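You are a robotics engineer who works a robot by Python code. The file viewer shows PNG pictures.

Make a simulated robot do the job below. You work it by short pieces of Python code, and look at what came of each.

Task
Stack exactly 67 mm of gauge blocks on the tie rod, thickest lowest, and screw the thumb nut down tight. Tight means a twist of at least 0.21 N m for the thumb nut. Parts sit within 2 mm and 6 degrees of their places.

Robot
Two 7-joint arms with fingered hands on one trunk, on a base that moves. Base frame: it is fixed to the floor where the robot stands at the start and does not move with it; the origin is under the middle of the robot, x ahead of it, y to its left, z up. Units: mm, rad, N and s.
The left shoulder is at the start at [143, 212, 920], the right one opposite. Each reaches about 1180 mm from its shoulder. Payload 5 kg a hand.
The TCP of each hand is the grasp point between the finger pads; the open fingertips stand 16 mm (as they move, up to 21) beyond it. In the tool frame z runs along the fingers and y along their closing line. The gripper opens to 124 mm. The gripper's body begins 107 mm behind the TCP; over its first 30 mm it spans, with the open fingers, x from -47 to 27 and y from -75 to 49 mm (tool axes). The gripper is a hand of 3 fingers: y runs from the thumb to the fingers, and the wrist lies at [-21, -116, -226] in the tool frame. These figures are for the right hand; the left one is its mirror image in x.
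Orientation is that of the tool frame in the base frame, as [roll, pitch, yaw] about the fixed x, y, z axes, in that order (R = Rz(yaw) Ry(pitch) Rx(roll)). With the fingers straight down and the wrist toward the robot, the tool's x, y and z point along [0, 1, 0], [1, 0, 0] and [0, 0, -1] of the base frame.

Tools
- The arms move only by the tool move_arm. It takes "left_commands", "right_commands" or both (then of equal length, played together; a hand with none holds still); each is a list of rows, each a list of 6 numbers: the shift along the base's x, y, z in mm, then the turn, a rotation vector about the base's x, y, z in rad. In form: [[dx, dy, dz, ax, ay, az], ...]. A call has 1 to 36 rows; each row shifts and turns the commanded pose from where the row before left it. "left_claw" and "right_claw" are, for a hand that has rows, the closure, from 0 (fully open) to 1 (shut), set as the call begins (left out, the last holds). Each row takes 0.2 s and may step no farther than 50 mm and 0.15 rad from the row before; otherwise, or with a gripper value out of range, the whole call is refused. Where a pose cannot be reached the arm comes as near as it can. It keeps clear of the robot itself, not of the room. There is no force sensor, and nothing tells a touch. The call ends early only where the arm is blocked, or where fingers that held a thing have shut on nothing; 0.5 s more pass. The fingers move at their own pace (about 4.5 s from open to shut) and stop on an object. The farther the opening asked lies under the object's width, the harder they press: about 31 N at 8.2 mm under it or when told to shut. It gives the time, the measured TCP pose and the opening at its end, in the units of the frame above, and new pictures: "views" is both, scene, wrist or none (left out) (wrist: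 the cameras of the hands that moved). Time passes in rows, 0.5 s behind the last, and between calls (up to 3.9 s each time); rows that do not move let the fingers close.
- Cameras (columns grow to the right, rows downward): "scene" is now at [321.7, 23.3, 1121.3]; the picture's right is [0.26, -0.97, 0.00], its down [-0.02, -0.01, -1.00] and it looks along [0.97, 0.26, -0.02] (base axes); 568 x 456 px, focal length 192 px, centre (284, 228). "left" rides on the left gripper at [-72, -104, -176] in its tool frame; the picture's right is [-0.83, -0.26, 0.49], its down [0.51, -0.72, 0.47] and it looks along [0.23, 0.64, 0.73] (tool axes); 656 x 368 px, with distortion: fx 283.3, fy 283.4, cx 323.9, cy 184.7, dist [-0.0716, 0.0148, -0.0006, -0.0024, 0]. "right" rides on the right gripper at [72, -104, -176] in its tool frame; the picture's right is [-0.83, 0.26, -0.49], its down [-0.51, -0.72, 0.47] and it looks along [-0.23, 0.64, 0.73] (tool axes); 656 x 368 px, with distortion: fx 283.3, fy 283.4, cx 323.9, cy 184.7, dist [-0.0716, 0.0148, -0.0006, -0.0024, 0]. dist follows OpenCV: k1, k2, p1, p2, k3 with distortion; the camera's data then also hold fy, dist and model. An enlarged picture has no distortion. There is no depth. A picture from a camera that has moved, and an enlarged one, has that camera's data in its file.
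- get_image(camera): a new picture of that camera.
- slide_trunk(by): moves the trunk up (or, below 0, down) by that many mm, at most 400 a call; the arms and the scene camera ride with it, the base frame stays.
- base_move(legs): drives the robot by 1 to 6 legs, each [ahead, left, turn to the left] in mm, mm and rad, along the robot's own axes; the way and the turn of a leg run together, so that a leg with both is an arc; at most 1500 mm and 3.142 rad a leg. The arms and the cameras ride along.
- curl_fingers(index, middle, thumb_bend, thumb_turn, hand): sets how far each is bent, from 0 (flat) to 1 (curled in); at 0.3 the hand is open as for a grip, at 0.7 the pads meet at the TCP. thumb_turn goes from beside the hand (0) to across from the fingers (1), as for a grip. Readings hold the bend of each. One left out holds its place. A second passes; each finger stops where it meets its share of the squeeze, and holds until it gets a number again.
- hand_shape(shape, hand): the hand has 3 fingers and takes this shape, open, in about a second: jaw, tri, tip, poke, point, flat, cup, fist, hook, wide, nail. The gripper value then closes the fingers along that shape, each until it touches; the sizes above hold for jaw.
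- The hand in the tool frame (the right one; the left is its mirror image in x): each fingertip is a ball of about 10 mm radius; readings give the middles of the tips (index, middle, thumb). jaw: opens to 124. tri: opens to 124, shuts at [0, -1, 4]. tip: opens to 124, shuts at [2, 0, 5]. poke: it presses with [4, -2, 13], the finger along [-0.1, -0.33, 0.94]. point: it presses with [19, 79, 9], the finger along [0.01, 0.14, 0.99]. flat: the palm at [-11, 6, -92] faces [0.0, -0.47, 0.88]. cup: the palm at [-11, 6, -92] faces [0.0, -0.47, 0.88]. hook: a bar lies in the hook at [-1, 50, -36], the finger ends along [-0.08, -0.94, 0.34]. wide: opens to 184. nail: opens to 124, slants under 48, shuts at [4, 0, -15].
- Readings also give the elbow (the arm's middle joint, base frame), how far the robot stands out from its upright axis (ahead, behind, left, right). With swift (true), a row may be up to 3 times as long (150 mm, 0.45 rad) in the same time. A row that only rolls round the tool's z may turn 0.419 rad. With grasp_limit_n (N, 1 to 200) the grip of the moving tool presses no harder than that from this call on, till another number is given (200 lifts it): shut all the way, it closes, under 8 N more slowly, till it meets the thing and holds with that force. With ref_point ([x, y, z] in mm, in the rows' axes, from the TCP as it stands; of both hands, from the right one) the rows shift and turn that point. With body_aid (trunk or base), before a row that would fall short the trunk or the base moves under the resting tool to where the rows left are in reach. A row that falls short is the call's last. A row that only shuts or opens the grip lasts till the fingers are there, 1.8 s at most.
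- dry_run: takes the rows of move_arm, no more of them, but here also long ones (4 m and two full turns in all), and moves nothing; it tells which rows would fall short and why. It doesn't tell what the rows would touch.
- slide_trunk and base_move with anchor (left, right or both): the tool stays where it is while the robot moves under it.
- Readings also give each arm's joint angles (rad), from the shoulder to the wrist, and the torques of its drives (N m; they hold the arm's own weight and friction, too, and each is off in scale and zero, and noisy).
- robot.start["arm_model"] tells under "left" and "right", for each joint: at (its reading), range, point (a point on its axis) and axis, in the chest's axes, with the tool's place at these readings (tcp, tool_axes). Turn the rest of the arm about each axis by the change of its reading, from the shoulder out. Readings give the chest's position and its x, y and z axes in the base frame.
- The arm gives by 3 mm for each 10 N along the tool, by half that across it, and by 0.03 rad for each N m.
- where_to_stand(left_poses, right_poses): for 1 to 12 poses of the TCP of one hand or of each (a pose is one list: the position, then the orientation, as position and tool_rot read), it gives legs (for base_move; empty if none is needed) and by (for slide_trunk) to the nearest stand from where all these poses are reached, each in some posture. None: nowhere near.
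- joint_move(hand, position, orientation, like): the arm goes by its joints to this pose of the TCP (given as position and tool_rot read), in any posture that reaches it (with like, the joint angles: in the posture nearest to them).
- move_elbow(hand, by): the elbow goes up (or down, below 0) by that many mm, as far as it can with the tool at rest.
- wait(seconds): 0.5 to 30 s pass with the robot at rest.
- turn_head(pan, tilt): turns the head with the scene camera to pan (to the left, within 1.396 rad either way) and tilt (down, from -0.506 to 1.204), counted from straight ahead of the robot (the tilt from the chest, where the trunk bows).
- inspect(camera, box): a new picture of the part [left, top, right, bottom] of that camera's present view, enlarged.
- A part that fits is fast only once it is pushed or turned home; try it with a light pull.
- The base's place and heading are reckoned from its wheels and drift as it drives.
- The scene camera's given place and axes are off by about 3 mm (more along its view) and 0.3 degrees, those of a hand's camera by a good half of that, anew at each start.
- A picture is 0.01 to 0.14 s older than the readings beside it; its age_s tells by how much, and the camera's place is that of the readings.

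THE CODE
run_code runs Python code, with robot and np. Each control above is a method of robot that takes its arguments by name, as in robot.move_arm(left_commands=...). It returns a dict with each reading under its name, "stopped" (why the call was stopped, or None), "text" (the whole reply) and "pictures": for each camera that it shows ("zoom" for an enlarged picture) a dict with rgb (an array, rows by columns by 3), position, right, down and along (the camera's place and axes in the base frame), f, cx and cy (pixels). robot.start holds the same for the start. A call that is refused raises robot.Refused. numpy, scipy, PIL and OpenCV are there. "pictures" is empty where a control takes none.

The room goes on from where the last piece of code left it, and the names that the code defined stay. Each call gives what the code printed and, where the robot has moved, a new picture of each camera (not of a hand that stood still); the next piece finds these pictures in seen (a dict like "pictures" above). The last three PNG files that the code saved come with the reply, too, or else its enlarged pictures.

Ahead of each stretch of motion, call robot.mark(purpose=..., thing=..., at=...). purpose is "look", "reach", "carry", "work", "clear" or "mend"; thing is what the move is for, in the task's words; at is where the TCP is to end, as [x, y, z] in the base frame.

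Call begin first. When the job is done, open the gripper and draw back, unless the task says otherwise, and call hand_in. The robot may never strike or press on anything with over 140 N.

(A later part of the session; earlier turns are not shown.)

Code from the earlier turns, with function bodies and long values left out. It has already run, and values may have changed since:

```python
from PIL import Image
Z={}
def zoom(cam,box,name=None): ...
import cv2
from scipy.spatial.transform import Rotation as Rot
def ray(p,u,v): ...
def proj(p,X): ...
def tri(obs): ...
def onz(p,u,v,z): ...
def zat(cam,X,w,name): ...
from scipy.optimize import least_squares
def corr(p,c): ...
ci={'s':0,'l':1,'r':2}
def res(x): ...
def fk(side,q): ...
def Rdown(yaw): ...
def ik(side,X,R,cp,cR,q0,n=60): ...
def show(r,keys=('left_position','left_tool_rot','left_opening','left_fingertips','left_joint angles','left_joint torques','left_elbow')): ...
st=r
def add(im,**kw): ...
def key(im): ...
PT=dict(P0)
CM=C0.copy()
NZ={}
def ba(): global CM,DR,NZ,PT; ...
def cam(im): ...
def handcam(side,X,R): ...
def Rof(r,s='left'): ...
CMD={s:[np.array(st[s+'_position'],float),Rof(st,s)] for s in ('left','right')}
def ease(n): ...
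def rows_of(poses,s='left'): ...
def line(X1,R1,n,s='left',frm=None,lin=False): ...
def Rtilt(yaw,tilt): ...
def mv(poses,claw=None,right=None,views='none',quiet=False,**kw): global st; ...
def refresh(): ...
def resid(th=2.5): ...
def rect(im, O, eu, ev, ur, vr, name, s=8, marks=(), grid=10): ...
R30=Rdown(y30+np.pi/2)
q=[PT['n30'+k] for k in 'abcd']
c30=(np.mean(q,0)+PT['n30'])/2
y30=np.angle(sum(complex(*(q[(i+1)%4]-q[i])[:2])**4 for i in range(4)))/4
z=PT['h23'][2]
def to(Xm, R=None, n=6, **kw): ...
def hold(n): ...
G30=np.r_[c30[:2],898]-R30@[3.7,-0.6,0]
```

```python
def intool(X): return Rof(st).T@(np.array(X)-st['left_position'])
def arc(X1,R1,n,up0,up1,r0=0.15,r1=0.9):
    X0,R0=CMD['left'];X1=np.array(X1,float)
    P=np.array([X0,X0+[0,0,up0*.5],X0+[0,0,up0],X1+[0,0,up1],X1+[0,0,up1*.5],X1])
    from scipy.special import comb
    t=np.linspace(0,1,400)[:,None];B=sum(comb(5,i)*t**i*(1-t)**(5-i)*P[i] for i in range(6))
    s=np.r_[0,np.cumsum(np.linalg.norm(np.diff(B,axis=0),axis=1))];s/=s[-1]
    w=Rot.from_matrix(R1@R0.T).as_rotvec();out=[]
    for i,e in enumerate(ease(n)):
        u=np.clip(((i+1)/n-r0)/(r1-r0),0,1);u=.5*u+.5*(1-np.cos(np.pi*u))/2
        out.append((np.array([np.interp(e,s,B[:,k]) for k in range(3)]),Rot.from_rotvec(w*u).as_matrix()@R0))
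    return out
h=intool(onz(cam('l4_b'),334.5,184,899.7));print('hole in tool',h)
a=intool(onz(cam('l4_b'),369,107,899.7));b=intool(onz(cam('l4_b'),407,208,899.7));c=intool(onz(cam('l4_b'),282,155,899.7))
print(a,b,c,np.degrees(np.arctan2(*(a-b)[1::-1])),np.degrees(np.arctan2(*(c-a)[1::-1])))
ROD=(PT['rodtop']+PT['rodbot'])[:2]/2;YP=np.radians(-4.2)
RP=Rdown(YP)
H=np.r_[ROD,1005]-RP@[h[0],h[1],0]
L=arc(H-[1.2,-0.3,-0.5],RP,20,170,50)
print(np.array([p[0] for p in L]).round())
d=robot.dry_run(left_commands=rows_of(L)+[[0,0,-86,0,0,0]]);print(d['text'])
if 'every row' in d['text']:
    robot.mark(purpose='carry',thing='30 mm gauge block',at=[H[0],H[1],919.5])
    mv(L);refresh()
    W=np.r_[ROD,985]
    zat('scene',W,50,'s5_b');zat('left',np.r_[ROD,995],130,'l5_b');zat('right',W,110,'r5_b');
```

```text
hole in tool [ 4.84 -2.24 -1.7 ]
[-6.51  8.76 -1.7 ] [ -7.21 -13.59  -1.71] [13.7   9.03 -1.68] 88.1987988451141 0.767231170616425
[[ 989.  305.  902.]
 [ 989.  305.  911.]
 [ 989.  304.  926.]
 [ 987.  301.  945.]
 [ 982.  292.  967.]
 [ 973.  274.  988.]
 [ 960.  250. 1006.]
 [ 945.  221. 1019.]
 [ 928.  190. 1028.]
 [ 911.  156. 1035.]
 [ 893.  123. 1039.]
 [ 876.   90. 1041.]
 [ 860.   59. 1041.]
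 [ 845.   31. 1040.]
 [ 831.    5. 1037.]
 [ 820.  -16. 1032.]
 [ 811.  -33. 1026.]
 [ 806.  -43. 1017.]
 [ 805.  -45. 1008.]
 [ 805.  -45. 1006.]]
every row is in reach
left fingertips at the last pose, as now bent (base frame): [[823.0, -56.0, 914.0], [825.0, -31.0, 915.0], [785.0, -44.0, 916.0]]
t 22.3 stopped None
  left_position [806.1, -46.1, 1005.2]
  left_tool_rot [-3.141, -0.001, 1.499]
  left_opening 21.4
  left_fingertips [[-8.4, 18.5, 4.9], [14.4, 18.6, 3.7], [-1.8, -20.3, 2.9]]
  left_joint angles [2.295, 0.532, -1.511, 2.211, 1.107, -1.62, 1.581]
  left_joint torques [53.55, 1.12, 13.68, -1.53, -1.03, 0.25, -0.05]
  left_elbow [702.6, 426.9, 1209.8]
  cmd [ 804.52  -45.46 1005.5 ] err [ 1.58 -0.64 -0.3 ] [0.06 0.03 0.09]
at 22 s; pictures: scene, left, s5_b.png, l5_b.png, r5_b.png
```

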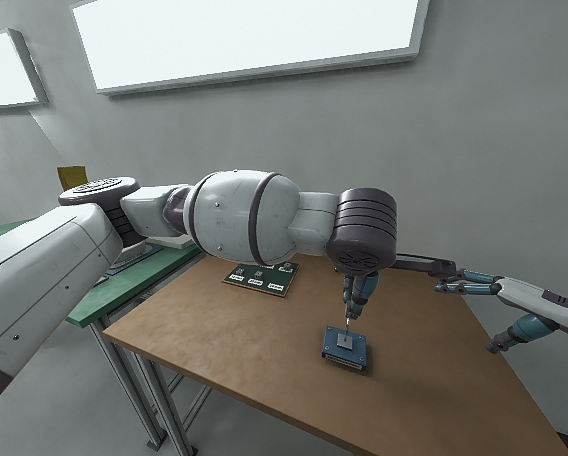

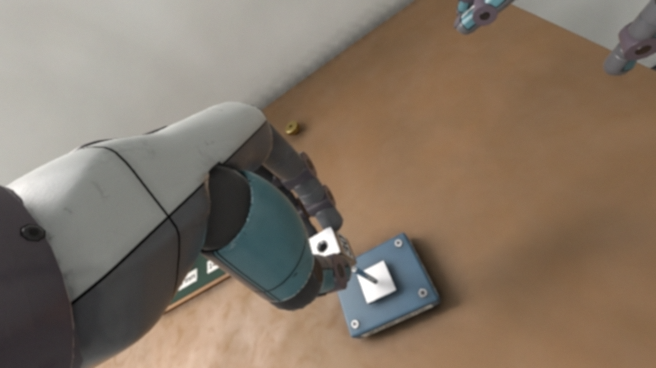

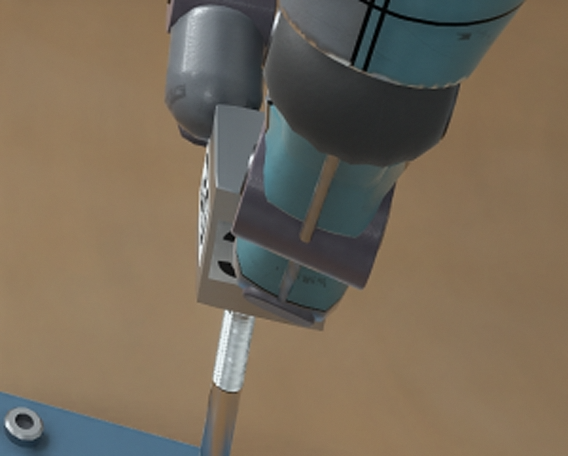

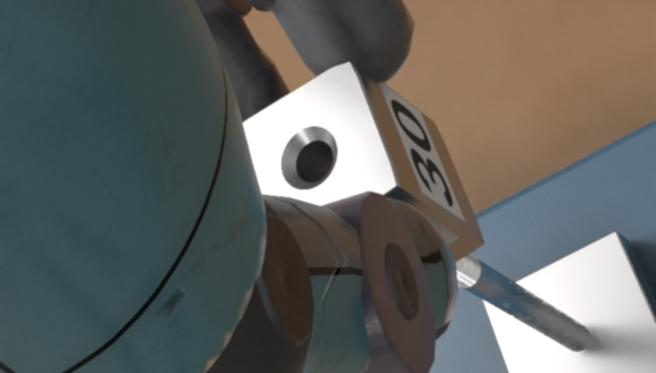

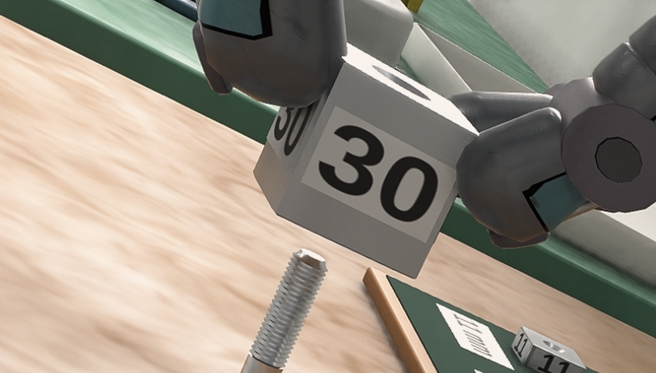

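```python
zat('scene',np.r_[ROD,905],66,'s5_f');zat('left',np.r_[ROD,888],200,'l5_f');zat('right',[804,-41,918],170,'r5_f');
```

```text
at 22 s; pictures: s5_f.png, l5_f.png, r5_f.png
```

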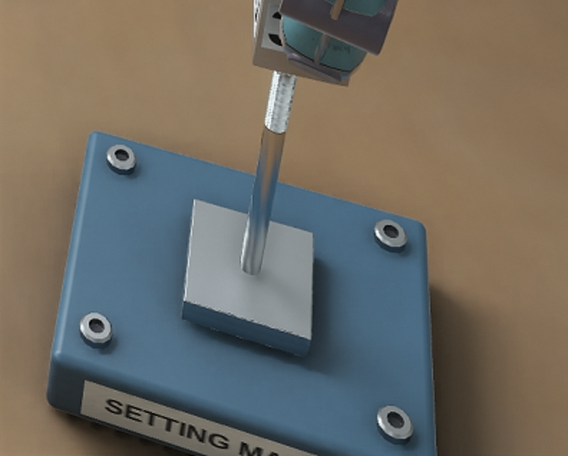

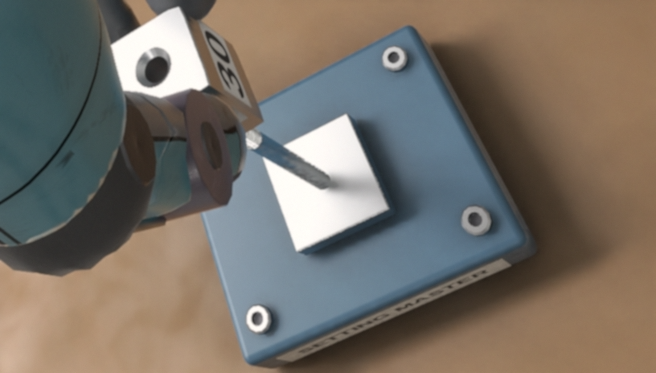

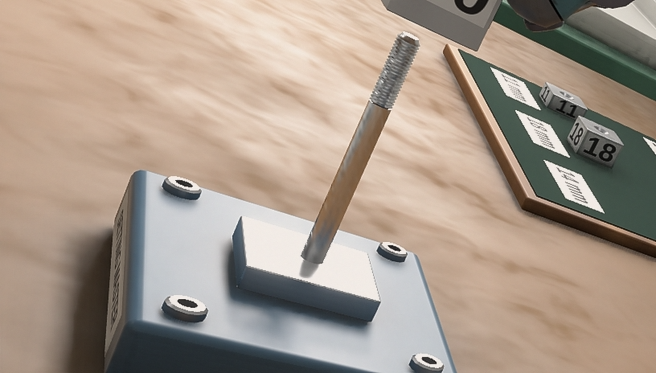

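```python
add('s5_f',wFL=(95.5,326),wBL=(121,155),wBR=(390.5,232),wFR=(395,420),pFL=(183,301),pFR=(311.5,338),pBL=(193,199),pBR=(314,232))
add('l5_f',wFL=(258,319),wFR=(475.5,220),wBR=(394.5,57.5),pFL=(297,252),pFR=(389,208),pBR=(347,114))
add('r5_f',rodtop=(410,36),wFL=(182,183.5),wFR=(185,303.5),wBL=(392.5,247.5),wBR=(426.5,360),pFL=(242,215.5),pFR=(246,266.5),pBR=(380.5,302.5),pBL=(367,252.5))
add('r5_b',rodtop=(314,255.5))
ba();resid()
ROD=(PT['rodtop']+PT['rodbot'])[:2]/2
def fitblock(hh,obs,X0,yaw0,w=11.85):
    # model point (sx,sy,sz): sx +1 = far, sy +1 = left, sz 0 bottom / 1 top; origin = middle of the underside
    def res(x):
        R=Rot.from_rotvec(x[3:]).as_matrix()
        return np.concatenate([proj(cam(im),x[:3]+R@(np.array(m)*[w,w,hh]))[0]-uv for im,m,uv in obs])
    s=least_squares(res,np.r_[X0,0,0,yaw0],loss='soft_l1',f_scale=2,x_scale='jac')
    R=Rot.from_rotvec(s.x[3:]).as_matrix()
    print('bottom',s.x[:3],'top',s.x[:3]+R[:,2]*hh,'rot deg',np.degrees(s.x[3:]),'\nres',s.fun.round(1))
    return s.x[:3],R
Xb,Rb=fitblock(30,[('r5_b',(-1,-1,0),(277,214)),('r5_b',(1,-1,0),(416,278)),('r5_b',(-1,1,0),(253,173)),('r5_b',(-1,-1,1),(344,61)),('r5_b',(0,0,1),(403.5,82)),
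 ('s5_b',(-1,1,0),(198,302)),('s5_b',(-1,-1,0),(323,330)),('s5_b',(1,1,1),(216,104)),('s5_b',(-1,1,1),(216,190)),
 ('l5_b',(0,0,1),(309,158)),('l5_b',(1,-1,1),(351,62)),('l5_b',(1,-1,0),(484,243)),('l5_b',(-1,-1,1),(397,186))],np.r_[ROD,977],YP)
print('rod',ROD,'offset',Xb[:2]-ROD,'in tool',intool(Xb))
```

```text
rms 0.7633171932059242 drift [0.51 0.14] -0.17966237480826155
[[ 5.3  -2.01  0.79 -0.06  0.18 -0.02]
 [-1.07  0.27 -1.57  0.   -0.18  0.15]
 [-1.76  0.67 -1.18 -0.15  0.08 -0.14]]
nut [1138.59  -20.8   878.28]
rodtop [803.47 -40.24 969.25]
rodbot [803.42 -40.31 890.79]
h30 [1044.36  305.58  899.62]
h23 [1085.24  175.52  892.49]
h14 [1109.16  319.75  883.67]
platen [803.26 -40.23 890.77]
30 [1044.23  305.55  899.65] -27.656171625784395
23 [1085.16  175.63  892.24] -14.740177573999054
14 [1109.12  319.97  883.16] -10.059384862880691
w [803.01 -40.09 886.09] -4.252600336921533
bottom [804.05 -42.66 976.49] top [ 804.57  -42.28 1006.48] rot deg [-0.74  0.98 -2.15] 
res [  -2.4   -0.7    0.3    2.3   -1.2    0.4    0.6   -1.5   -1.5    0.7   -1.     1.4    1.1    1.8   -0.7   -2.9   -1.4   -4.2    0.8   -0.1   -0.3
   -6.1  -46.1 -122.1    2.7    0.8]
rod [803.44 -40.28] offset [ 0.61 -2.38] in tool [ 3.26 -2.27 28.72]
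at 22 s; pictures: none, as the robot has not moved
```

```python
Xb,Rb=fitblock(30,[('r5_b',(-1,-1,0),(277,214)),('r5_b',(1,-1,0),(416,278)),('r5_b',(-1,1,0),(253,173)),('r5_b',(-1,-1,1),(344,61)),('r5_b',(0,0,1),(403.5,82)),
 ('s5_b',(-1,1,0),(198,302)),('s5_b',(-1,-1,0),(323,330)),('s5_b',(1,1,1),(216,104)),('s5_b',(-1,1,1),(216,190)),
 ('l5_b',(0,0,1),(309,158)),('l5_b',(1,-1,1),(351,62)),('l5_b',(-1,-1,0),(484,243)),('l5_b',(-1,-1,1),(397,186))],np.r_[ROD,977],YP,w=11.7)
print('rod',ROD,'offset',Xb[:2]-ROD,'in tool',intool(Xb))
def overlay(ims,X=None,R=None,hh=30,name='ov',w=12):
    out=[]
    for im in ims:
        p=cam(im);I=cv2.resize(p['rgb'],None,fx=1.5,fy=1.5,interpolation=cv2.INTER_CUBIC)
        def ln(a,b,c):
            u=(proj(p,np.array([a,b]))*1.5-.5)*16;cv2.line(I,tuple(int(v) for v in u[0]),tuple(int(v) for v in u[1]),c,1,cv2.LINE_AA,4)
        ln(np.r_[ROD,890.8],np.r_[ROD,1020],(0,255,0))
        if X is not None:
            cs=[(-1,-1),(1,-1),(1,1),(-1,1)]
            for i in range(4):
                a,b=np.array(cs[i])*w,np.array(cs[(i+1)%4])*w
                for z in (0,hh):ln(X+R@np.r_[a,z],X+R@np.r_[b,z],(255,0,0))
                ln(X+R@np.r_[a,0],X+R@np.r_[a,hh],(255,0,0))
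            ln(X,X+R[:,2]*hh,(255,0,255))
        Image.fromarray(I).save(f'{name}_{im}.png')
overlay(['s5_b','l5_b','r5_b'],Xb,Rb)
```

```text
bottom [804.16 -42.43 976.57] top [ 804.44  -42.23 1006.57] rot deg [-0.38  0.53 -1.7 ] 
res [-0.7  0.1  0.1  1.  -0.1  0.5  1.  -0.9 -2.1 -0.3 -0.8  0.5 -0.6  0.4 -0.5 -2.6 -0.3 -4.   0.6  0.6 -1.8 -4.4  2.2 -0.1  2.1  0.7]
rod [803.44 -40.28] offset [ 0.71 -2.15] in tool [ 3.49 -2.18 28.63]
at 22 s; pictures: ov_s5_b.png, ov_l5_b.png, ov_r5_b.png
```

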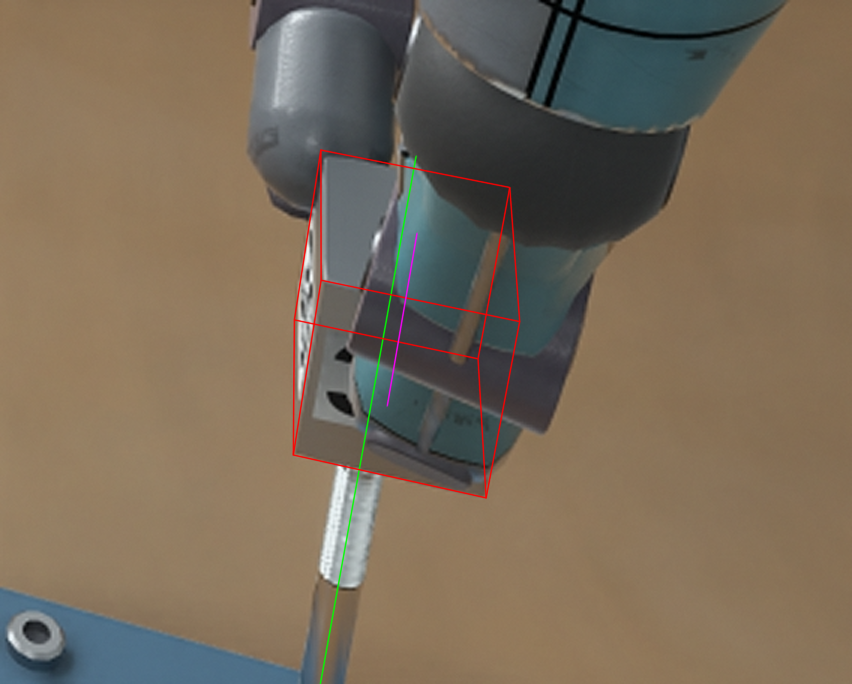

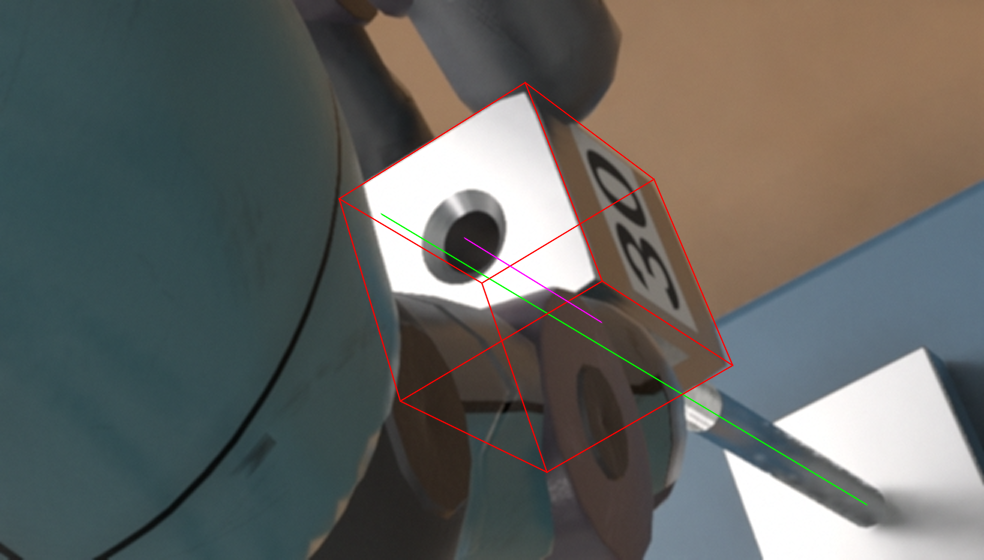

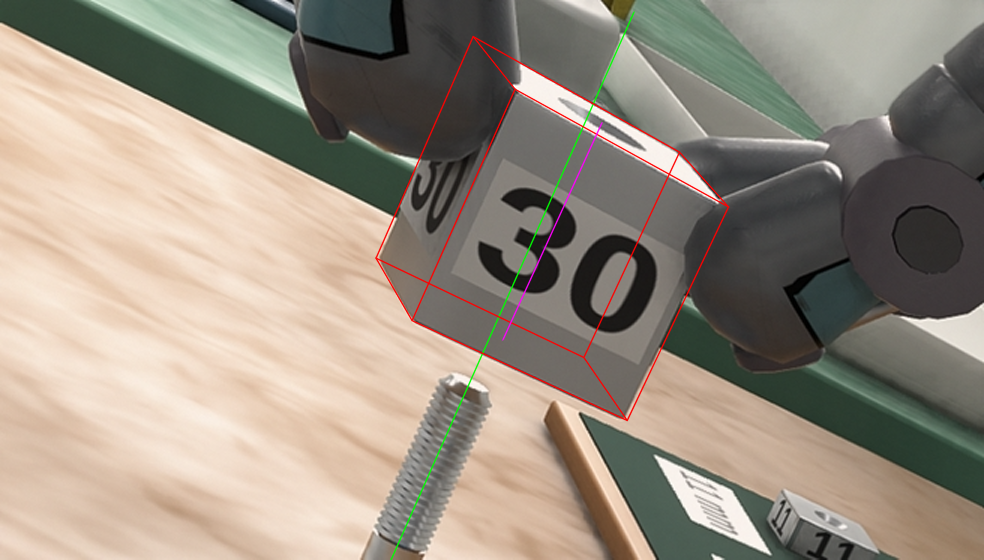

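```python
def align(Xb,Rb,z,yaw=None,xy=None):
    # commanded pose that puts the held part's underside at (ROD,z), upright
    yaw=YP if yaw is None else yaw
    dR=Rot.from_rotvec([0,0,yaw]).as_matrix()@Rb.T
    Xm=np.array(st['left_position']);off=Xm-CMD['left'][0]
    return np.r_[ROD if xy is None else xy,z]+dR@(Xm-Xb)-off,dR@CMD['left'][1]
A=align(Xb,Rb,972,xy=ROD+[0,-0.15])
L=line(A[0],A[1],3)+line(A[0]-[0,0,18],A[1],6,frm=A,lin=True)
mv(L);refresh()
W=np.r_[ROD,968]
zat('scene',W,50,'s6_b');zat('left',np.r_[ROD,975],130,'l6_b');zat('right',W,110,'r6_b');
```

```text
t 24.5 stopped None
  left_position [805.2, -44.1, 981.9]
  left_tool_rot [3.136, -0.007, 1.455]
  left_opening 21.4
  left_fingertips [[-8.4, 18.5, 4.9], [14.4, 18.6, 3.7], [-1.8, -20.3, 2.9]]
  left_joint angles [2.271, 0.546, -1.543, 2.232, 1.058, -1.58, 1.559]
  left_joint torques [52.45, 1.59, 13.16, -1.8, -0.93, 0.1, -0.01]
  left_elbow [702.6, 431.3, 1197.0]
  cmd [803.37 -43.72 982.92] err [ 1.83 -0.38 -1.02] [0.01 0.19 0.06]
at 25 s; pictures: scene, left, s6_b.png, l6_b.png, r6_b.png
```

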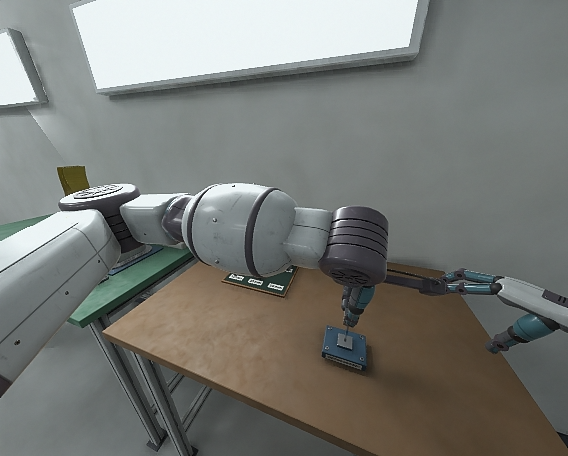

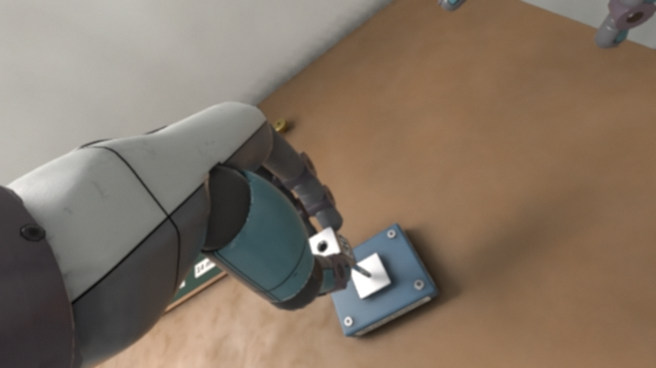

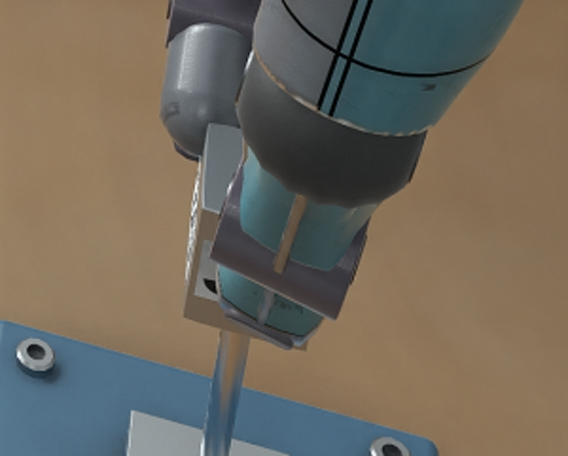

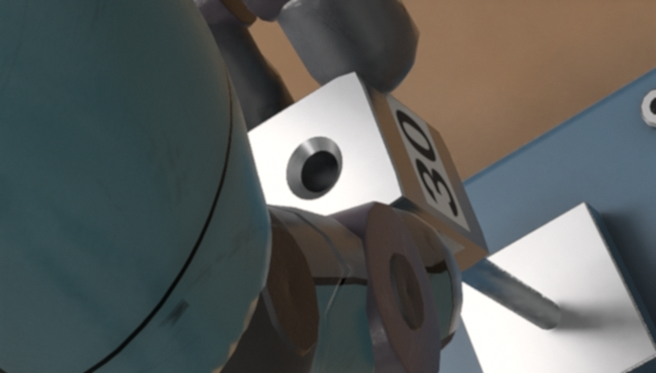

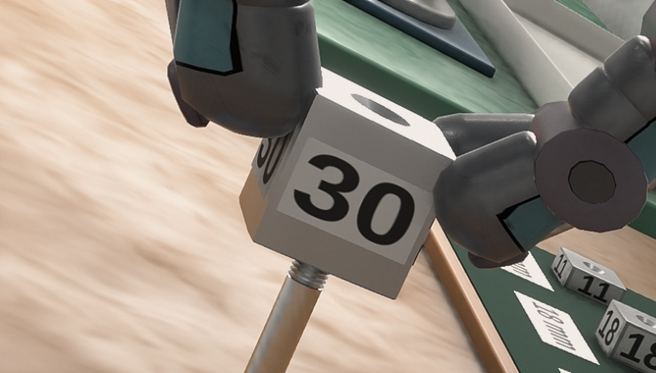

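```python
X=np.array(st['left_position'])
mv(to([X[0]-0.2,X[1],919.0],None,9));refresh()
zat('right',np.r_[ROD,930],150,'r7_b');zat('left',np.r_[ROD,905],160,'l7_b');
```

```text
t 26.5 stopped None
  left_position [803.9, -44.1, 918.9]
  left_tool_rot [3.133, -0.008, 1.456]
  left_opening 21.5
  left_fingertips [[-8.4, 18.5, 4.9], [14.4, 18.6, 3.7], [-1.8, -20.3, 2.9]]
  left_joint angles [2.185, 0.543, -1.614, 2.241, 0.929, -1.548, 1.595]
  left_joint torques [48.83, -0.66, 13.09, 0.55, -0.37, 0.87, 0.07]
  left_elbow [708.7, 429.0, 1159.9]
  cmd [803.17 -43.72 920.02] err [ 0.73 -0.38 -1.12] [0.05 0.01 0.12]
at 27 s; pictures: scene, left, r7_b.png, l7_b.png
```

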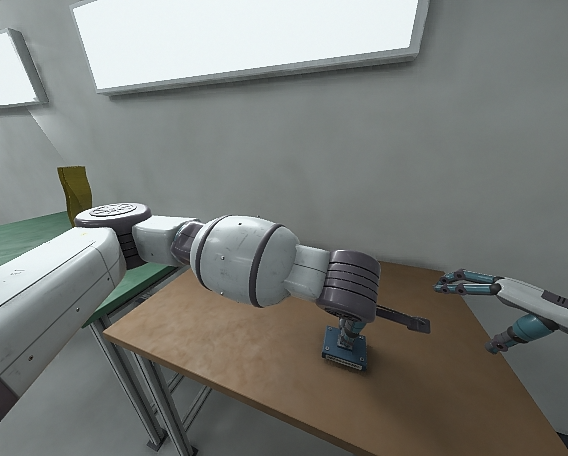

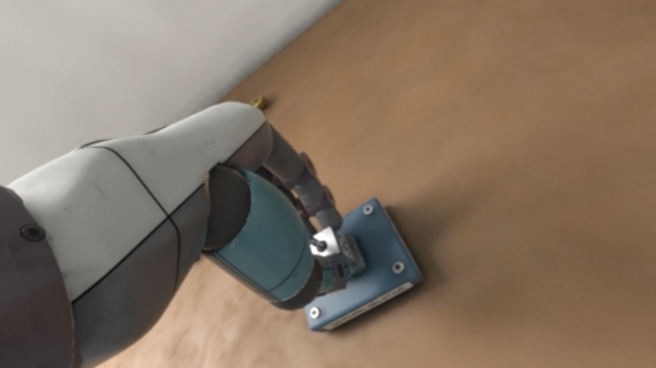

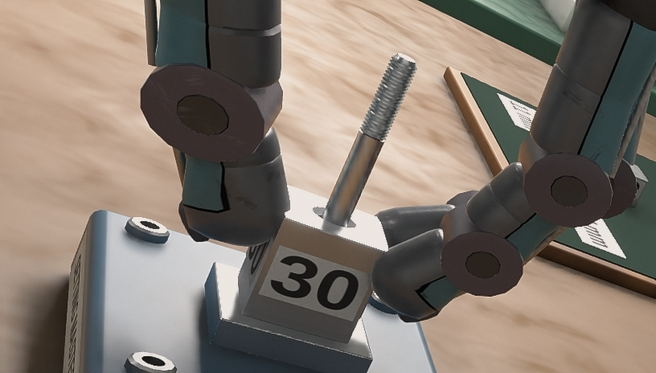

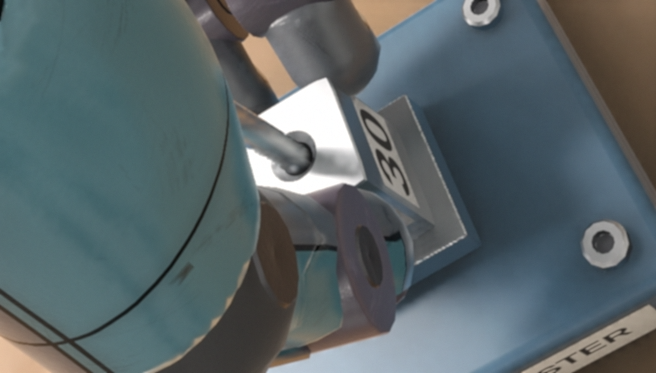

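```python
X0=CMD['left'][0].copy()
robot.mark(purpose='clear',thing='30 mm gauge block',at=[X0[0],X0[1],998])
mv(hold(3)+line([X0[0],X0[1],998],None,6),claw=0.68,quiet=True)
c23=(np.mean([PT['23'+k] for k in 'abcd'],0)+PT['h23'])/2;R23=Rdown(np.radians(-14.7))
G=np.r_[c23[:2],917]-R23@[3.7,-1.2,0]
L=arc(G-[1.5,-0.4,-0.8],R23,13,30,70)
print(np.array([p[0] for p in L]).round())
robot.mark(purpose='reach',thing='23 mm gauge block',at=[G[0],G[1],889])
mv(L);refresh()
zat('scene',c23+[0,0,5],45,'s8_b');zat('left',c23,160,'l8_b');zat('right',c23+[0,0,5],80,'r8_b');
```

```text
[[ 804.  -43. 1003.]
 [ 816.  -34. 1009.]
 [ 837.  -17. 1010.]
 [ 865.    4. 1009.]
 [ 898.   29. 1005.]
 [ 934.   57.  999.]
 [ 971.   85.  991.]
 [1006.  112.  981.]
 [1038.  137.  970.]
 [1064.  156.  956.]
 [1080.  169.  939.]
 [1084.  172.  923.]
 [1084.  172.  918.]]
t 32.7 stopped None
  left_position [1086.1, 173.0, 916.5]
  left_tool_rot [-3.14, -0.001, 1.317]
  left_opening 39.9
  left_fingertips [[-9.2, 30.2, 4.4], [15.1, 29.1, 4.2], [0.8, -30.2, 2.5]]
  left_joint angles [2.122, 0.763, -1.543, 1.581, 1.175, -1.047, 0.658]
  left_joint torques [62.36, 0.73, 15.64, -0.32, -0.39, 0.76, -0.09]
  left_elbow [649.0, 517.6, 1136.9]
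  cmd [1083.92  172.09  917.8 ] err [ 2.18  0.91 -1.3 ] [0.08 0.07 0.16]
at 33 s; pictures: scene, left, s8_b.png, l8_b.png, r8_b.png
```

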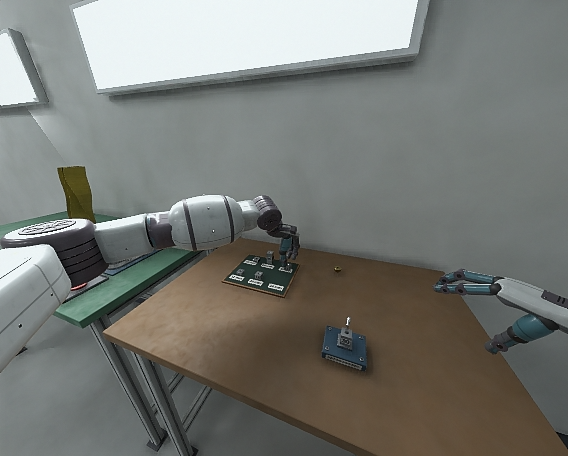

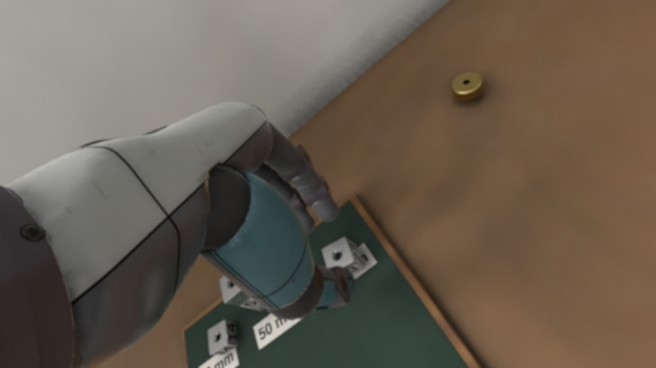

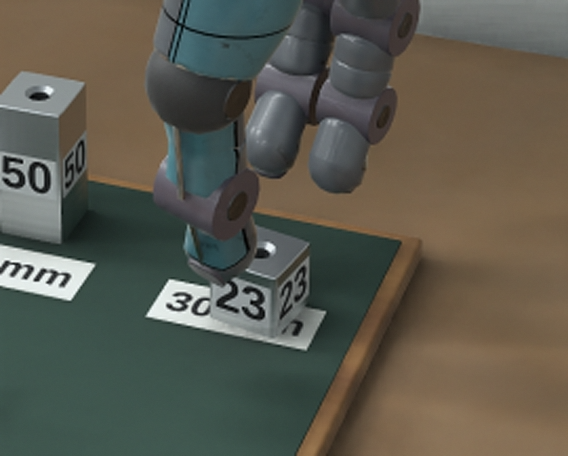

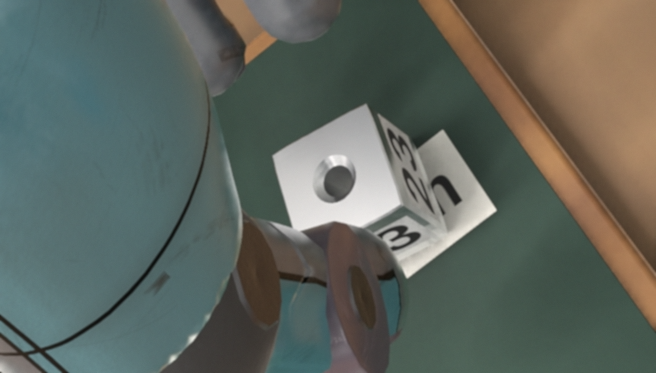

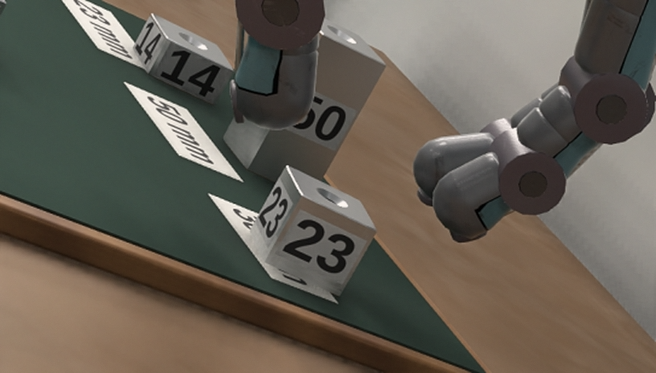

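```python
zat('left',PT['nut'],110,'l8_nut')
p=onz(cam('l8_b'),334.5,178.5,892.5);print(p,c23,intool(p))
assert np.linalg.norm(p[:2]-c23[:2])<2.5
G=np.r_[((p+c23)/2)[:2],889.5]-R23@[3.2,-1.6,0]
mv(to(G,R23,5),quiet=True)
mv(hold(1),claw=1.0,grasp_limit_n=18)
refresh()
zat('left',c23,130,'l9_b');zat('right',c23,66,'r9_b');
```

```text
[1085.51  175.84  892.5 ] [1085.2   175.58  892.36] [ 2.58 -1.25 24.  ]
t 35.7 stopped None
  left_position [1084.1, 170.7, 890.1]
  left_tool_rot [-3.14, 0.001, 1.317]
  left_opening 20.5
  left_fingertips [[-9.1, 17.0, 5.2], [15.9, 18.9, 3.6], [-0.5, -20.4, 3.0]]
  left_joint angles [2.101, 0.761, -1.566, 1.585, 1.148, -1.014, 0.679]
  left_joint torques [61.69, 2.64, 16.22, -0.53, -0.43, 0.93, -0.13]
  left_elbow [648.3, 516.7, 1131.3]
  cmd [1083.91  171.3   890.8 ] err [ 0.19 -0.6  -0.7 ] [-0.03  0.1   0.16]
at 36 s; pictures: scene, left, l8_nut.png, l9_b.png, r9_b.png
```

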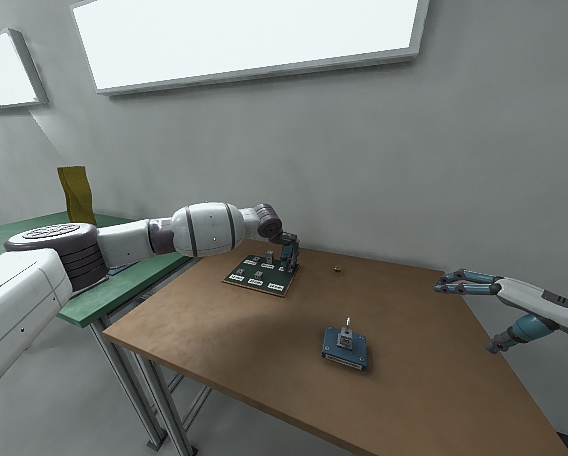

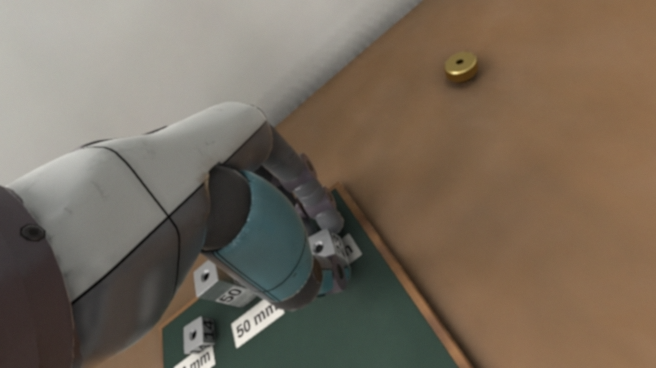

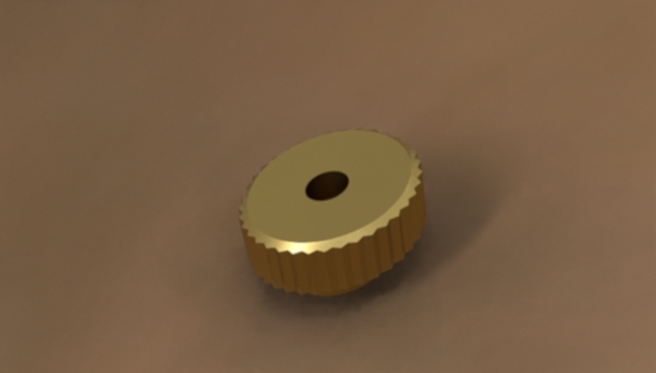

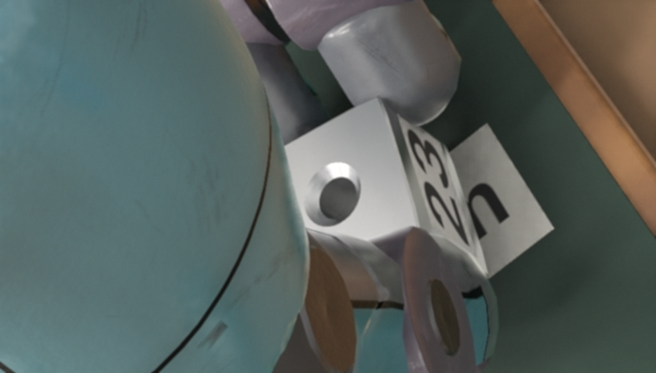

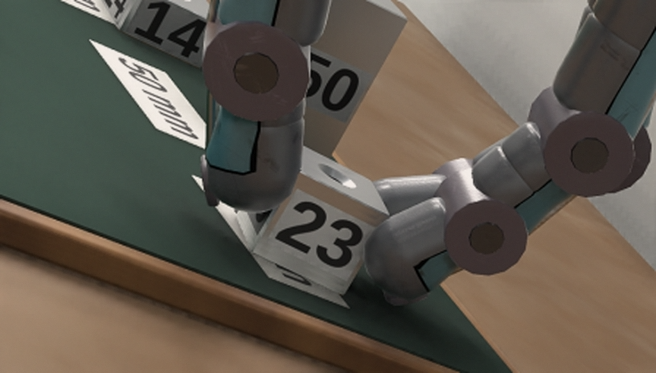

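```python
h=intool(onz(cam('l9_b'),333,194.5,892.5));print('hole in tool',h)
a=intool(onz(cam('l9_b'),377,97,892.5));b=intool(onz(cam('l9_b'),419,226,892.5));c=intool(onz(cam('l9_b'),284,147,892.5))
print(np.degrees(np.arctan2(*(a-b)[1::-1])),np.degrees(np.arctan2(*(c-a)[1::-1])))
H=np.r_[ROD,969.3+6+20.6]-RP@[h[0]-0.8,h[1],0]
L=arc(H-[1.5,-0.5,-0.4],RP,17,130,50)
print(np.array([p[0] for p in L]).round())
robot.mark(purpose='carry',thing='23 mm gauge block',at=[H[0],H[1],941.4])
mv(L);refresh()
W=np.r_[ROD,980]
zat('scene',W,50,'s10_b');zat('left',np.r_[ROD,985],130,'l10_b');zat('right',W,110,'r10_b');
```

```text
hole in tool [ 7.04 -1.81 -2.4 ]
90.11223584691281 1.6520525683998706
[[1084.  171.  894.]
 [1084.  171.  905.]
 [1082.  169.  923.]
 [1073.  163.  944.]
 [1057.  150.  964.]
 [1034.  133.  981.]
 [1007.  112.  995.]
 [ 977.   89. 1005.]
 [ 947.   65. 1013.]
 [ 916.   41. 1019.]
 [ 887.   19. 1022.]
 [ 861.   -2. 1023.]
 [ 838.  -20. 1022.]
 [ 819.  -34. 1018.]
 [ 807.  -44. 1010.]
 [ 803.  -46. 1000.]
 [ 803.  -46.  996.]]
t 39.5 stopped None
  left_position [804.5, -46.4, 996.2]
  left_tool_rot [-3.139, 0.0, 1.496]
  left_opening 20.3
  left_fingertips [[-9.1, 17.0, 5.2], [16.0, 18.0, 4.0], [0.3, -21.5, 2.9]]
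  left_joint angles [2.288, 0.531, -1.529, 2.217, 1.091, -1.611, 1.593]
  left_joint torques [52.02, 1.38, 14.48, -1.61, -1.04, 0.0, 0.02]
  left_elbow [704.6, 426.1, 1209.5]
  cmd [803.29 -46.13 996.3 ] err [ 1.21 -0.27 -0.1 ] [ 0.01  0.15 -0.09]
at 40 s; pictures: scene, left, s10_b.png, l10_b.png, r10_b.png
```

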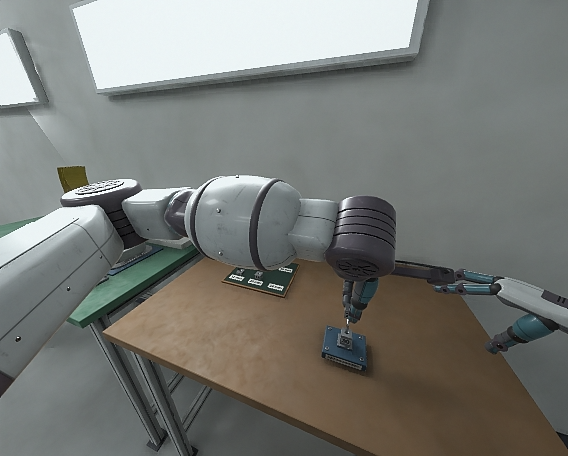

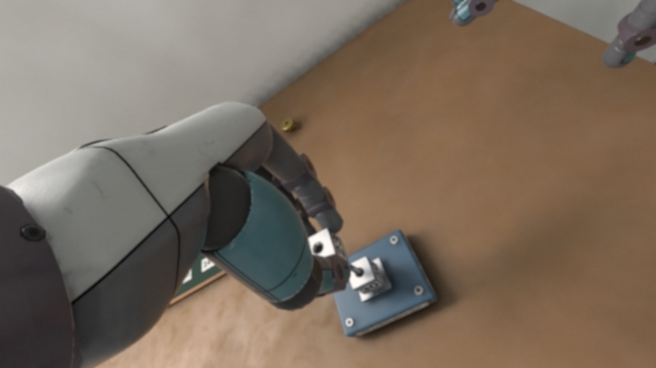

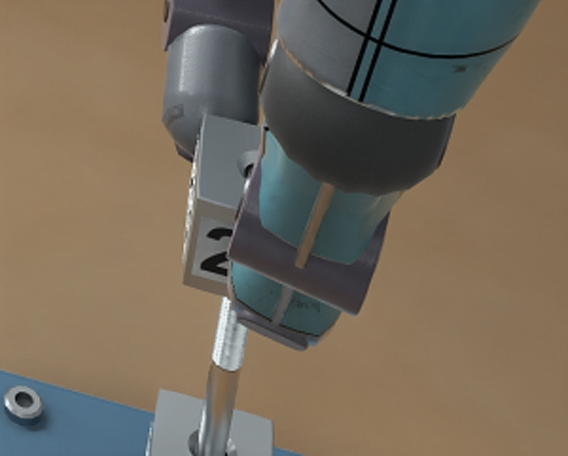

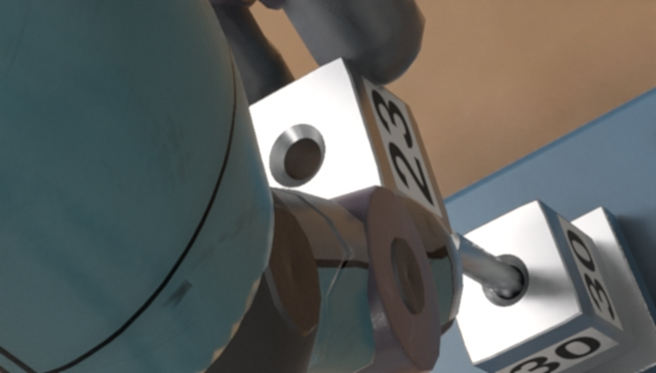

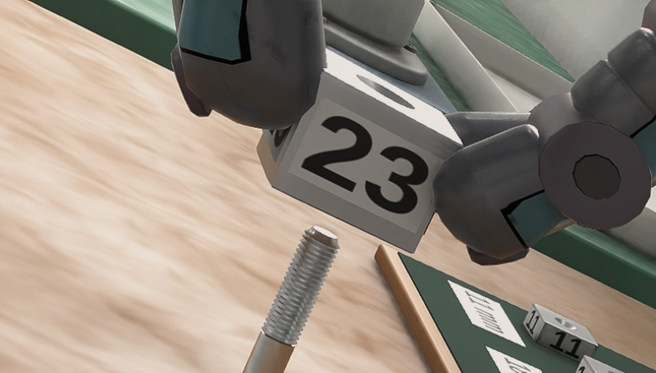

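```python
def anchor(obs):
    k=key(obs[0][0]);sn=np.array([.5,.5,.5,.001,.001,.001])
    f=lambda n:np.concatenate([n/sn]+[(proj(corr(Z[im],CM[ci[k[0]]]+n),X)[0]-uv)/.8 for im,X,uv in obs])
    s=least_squares(f,np.zeros(6),x_scale=sn);NZ[k]=s.x;print(k,'before',f(np.zeros(6))[6:]*.8,'after',s.fun[6:]*.8)
anchor([('r10_b',PT['rodtop'],(324,232))])
anchor([('s10_b',PT['wBL'],(23,400.5))])
anchor([('l10_b',np.r_[ROD,920.8],(505,280))])
Xb,Rb=fitblock(23,[('r10_b',(-1,-1,0),(272,187)),('r10_b',(1,-1,0),(414,253)),('r10_b',(-1,1,0),(256,150)),('r10_b',(-1,-1,1),(324,72)),('r10_b',(0,0,1),(385.5,91.5)),
 ('s10_b',(-1,1,0),(184,286)),('s10_b',(1,1,1),(204,113)),('s10_b',(-1,1,1),(198,200)),
 ('l10_b',(0,0,1),(297,155.5)),('l10_b',(1,-1,1),(342,57)),('l10_b',(1,-1,0),(410,107))],np.r_[ROD,975],YP,w=11.75)
print('rod',ROD,'offset',Xb[:2]-ROD,'in tool',intool(Xb))
overlay(['s10_b','l10_b','r10_b'],Xb,Rb,23)
```

```text
('r', 10) before [-0.48 -1.77] after [-0.   -0.09]
('s', 10) before [-0.12 -0.69] after [-0.   -0.03]
('l', 10) before [-0.25 -0.79] after [-0.01 -0.05]
bottom [803.14 -40.53 975.46] top [803.3  -40.46 998.46] rot deg [-0.19  0.39 -3.92] 
res [ 0.1  0.8  0.7  1.6 -1.  -0.6 -0.1 -1.8 -0.1  0.2 -0.4 -0.1 -0.8 -0.4 -0.1 -2.3  1.9  1.7  0.1 -0.4  0.2 -0.8]
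rod [803.44 -40.28] offset [-0.3  -0.25] in tool [ 5.75 -1.74 20.75]
at 40 s; pictures: ov_s10_b.png, ov_l10_b.png, ov_r10_b.png
```

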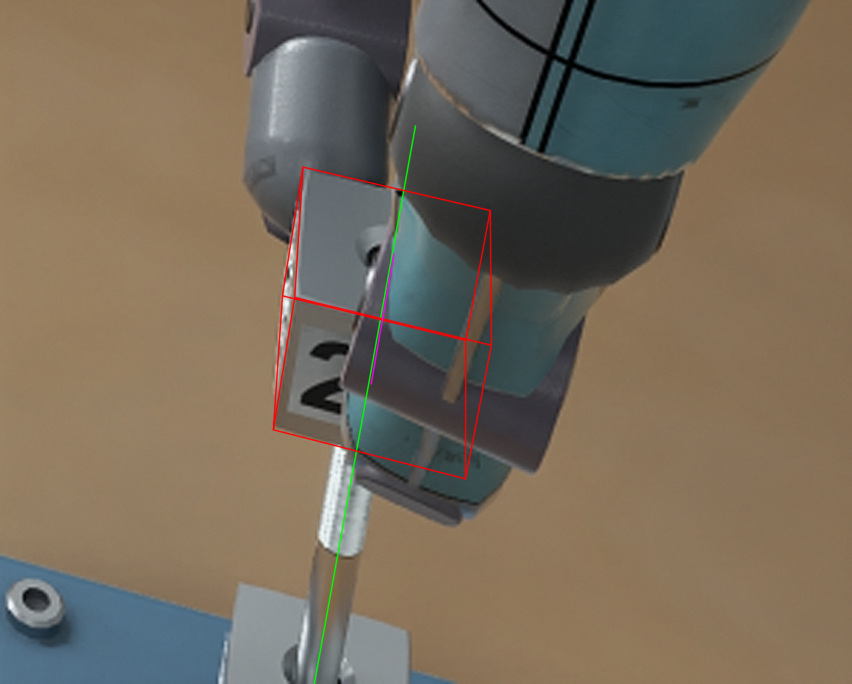

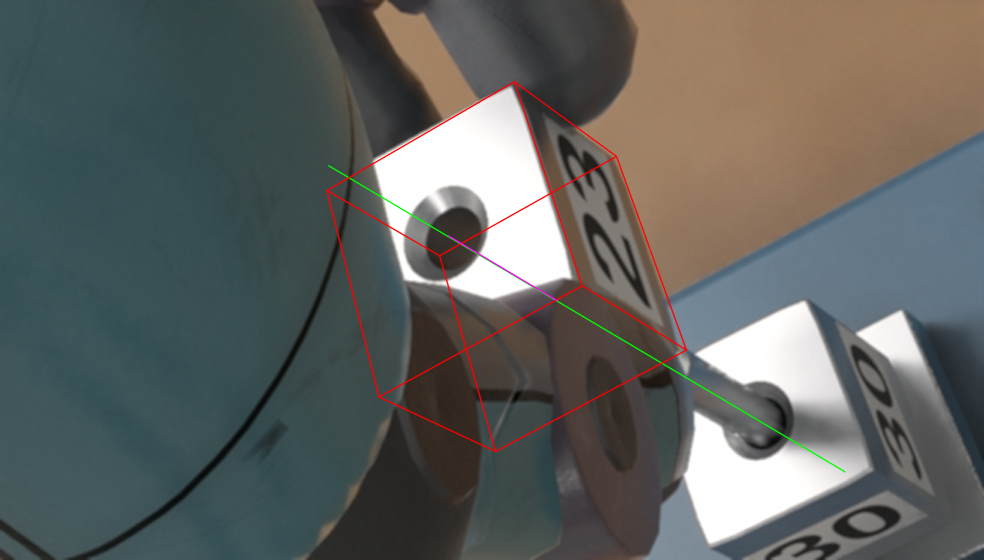

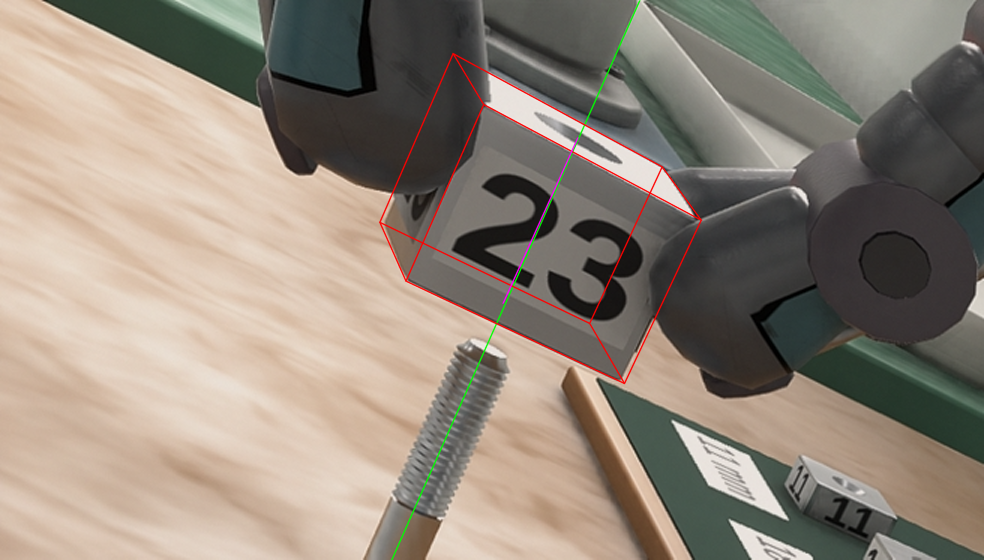

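```python
A=align(Xb,Rb,961,xy=ROD+[0,-0.1]);tips0=np.array(st['left_fingertips'])
mv(line(A[0],A[1],6,lin=True))
ez=st['left_position'][2]-CMD['left'][0][2]
refresh();zat('right',np.r_[ROD,965],110,'r11_b')
print(ez,np.array(st['left_fingertips'])-tips0)
```

```text
t 41.0 stopped None
  left_position [806.9, -45.9, 979.0]
  left_tool_rot [3.136, -0.003, 1.497]
  left_opening 20.3
  left_fingertips [[-9.1, 17.0, 5.2], [16.0, 18.0, 4.0], [0.3, -21.5, 2.9]]
  left_joint angles [2.283, 0.531, -1.557, 2.225, 1.061, -1.597, 1.609]
  left_joint torques [52.24, 0.99, 13.93, -2.52, -1.09, 0.23, -0.02]
  left_elbow [705.8, 426.5, 1200.3]
  cmd [803.42 -46.05 981.83] err [ 3.48  0.15 -2.83] [-0.03  0.07  0.26]
-2.83396866095336 [[0. 0. 0.]
 [0. 0. 0.]
 [0. 0. 0.]]
at 41 s; pictures: scene, left, r11_b.png
```

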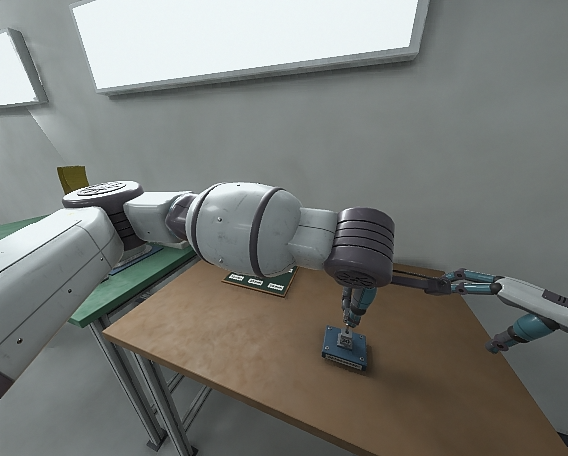

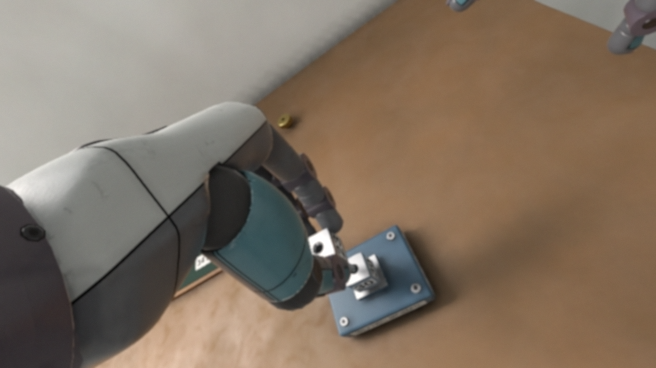

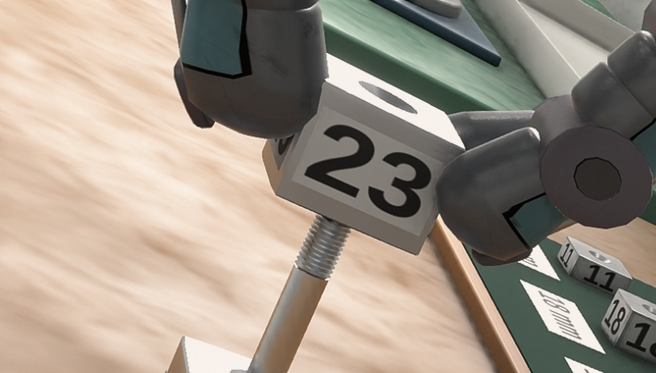

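```python
print(st['text'])
zat('right',[804,-41,925],190,'r11_f');zat('scene',np.r_[ROD,925],70,'s11_f')
for im in ('r11_f','s11_f'):
    print(im,{n:proj(cam(im),PT[n])[0].round(1).tolist() for n in ('wFL','wFR','wBL','wBR')})
Xb2,Rb2=Xb+[0,0,-16],Rb
overlay(['r11_b'],np.r_[ROD,958.3],Rot.from_rotvec([0,0,YP]).as_matrix(),23)
```

```text
clock: 41.0
left_position: [806.9, -45.9, 979.0]
left_tool_rot: [3.136, -0.003, 1.497]
left_opening: 20.3
left_shape: jaw
left_bend: [0.66, 0.65, 0.62, 1.0]
left_fingertips: [[-9.1, 17.0, 5.2], [16.0, 18.0, 4.0], [0.3, -21.5, 2.9]]
left_joint angles: [2.283, 0.531, -1.557, 2.225, 1.061, -1.597, 1.609]
left_joint torques: [52.24, 0.99, 13.93, -2.52, -1.09, 0.23, -0.02]
left_elbow: [705.8, 426.5, 1200.3]
right_position: [881.1, -299.5, 970.4]
right_tool_rot: [2.537, 0.004, 2.408]
right_opening: 124.2
right_shape: jaw
right_bend: [0.3, 0.3, 0.3, 0.97]
right_fingertips: [[9.5, 70.9, 4.0], [-16.3, 72.4, 4.6], [-0.2, -72.1, 1.7]]
right_joint angles: [0.154, 2.054, -0.007, 2.054, -2.203, -0.396, -2.431]
right_joint torques: [21.97, 24.54, 14.1, -3.44, 0.55, -1.48, 0.29]
right_elbow: [407.8, -633.9, 1335.5]
left joints allow a turn about the tool's z of: [4.363, -1.92]
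trunk travel left (down, up): [-339.0, 225.0]
robot x, y, heading: [193.5, 0.7, 0.005]
stands out: [754.0, 287.0, 495.0, 729.0]
chest position: [265.9, 0.6, 1155.7]
chest axes: [[0.8368, 0.0044, -0.5475], [-0.0052, 1.0, 0.0], [0.5475, 0.0029, 0.8368]]
head pan, tilt: [0.26, 0.401]
r11_f {'wFL': [188.9, 200.0], 'wFR': [191.9, 307.9], 'wBL': [378.2, 257.9], 'wBR': [408.7, 359.2]}
s11_f {'wFL': [98.8, 372.3], 'wFR': [381.4, 461.1], 'wBL': [122.6, 210.9], 'wBR': [377.2, 283.3]}
at 41 s; pictures: r11_f.png, s11_f.png, ov_r11_b.png
```

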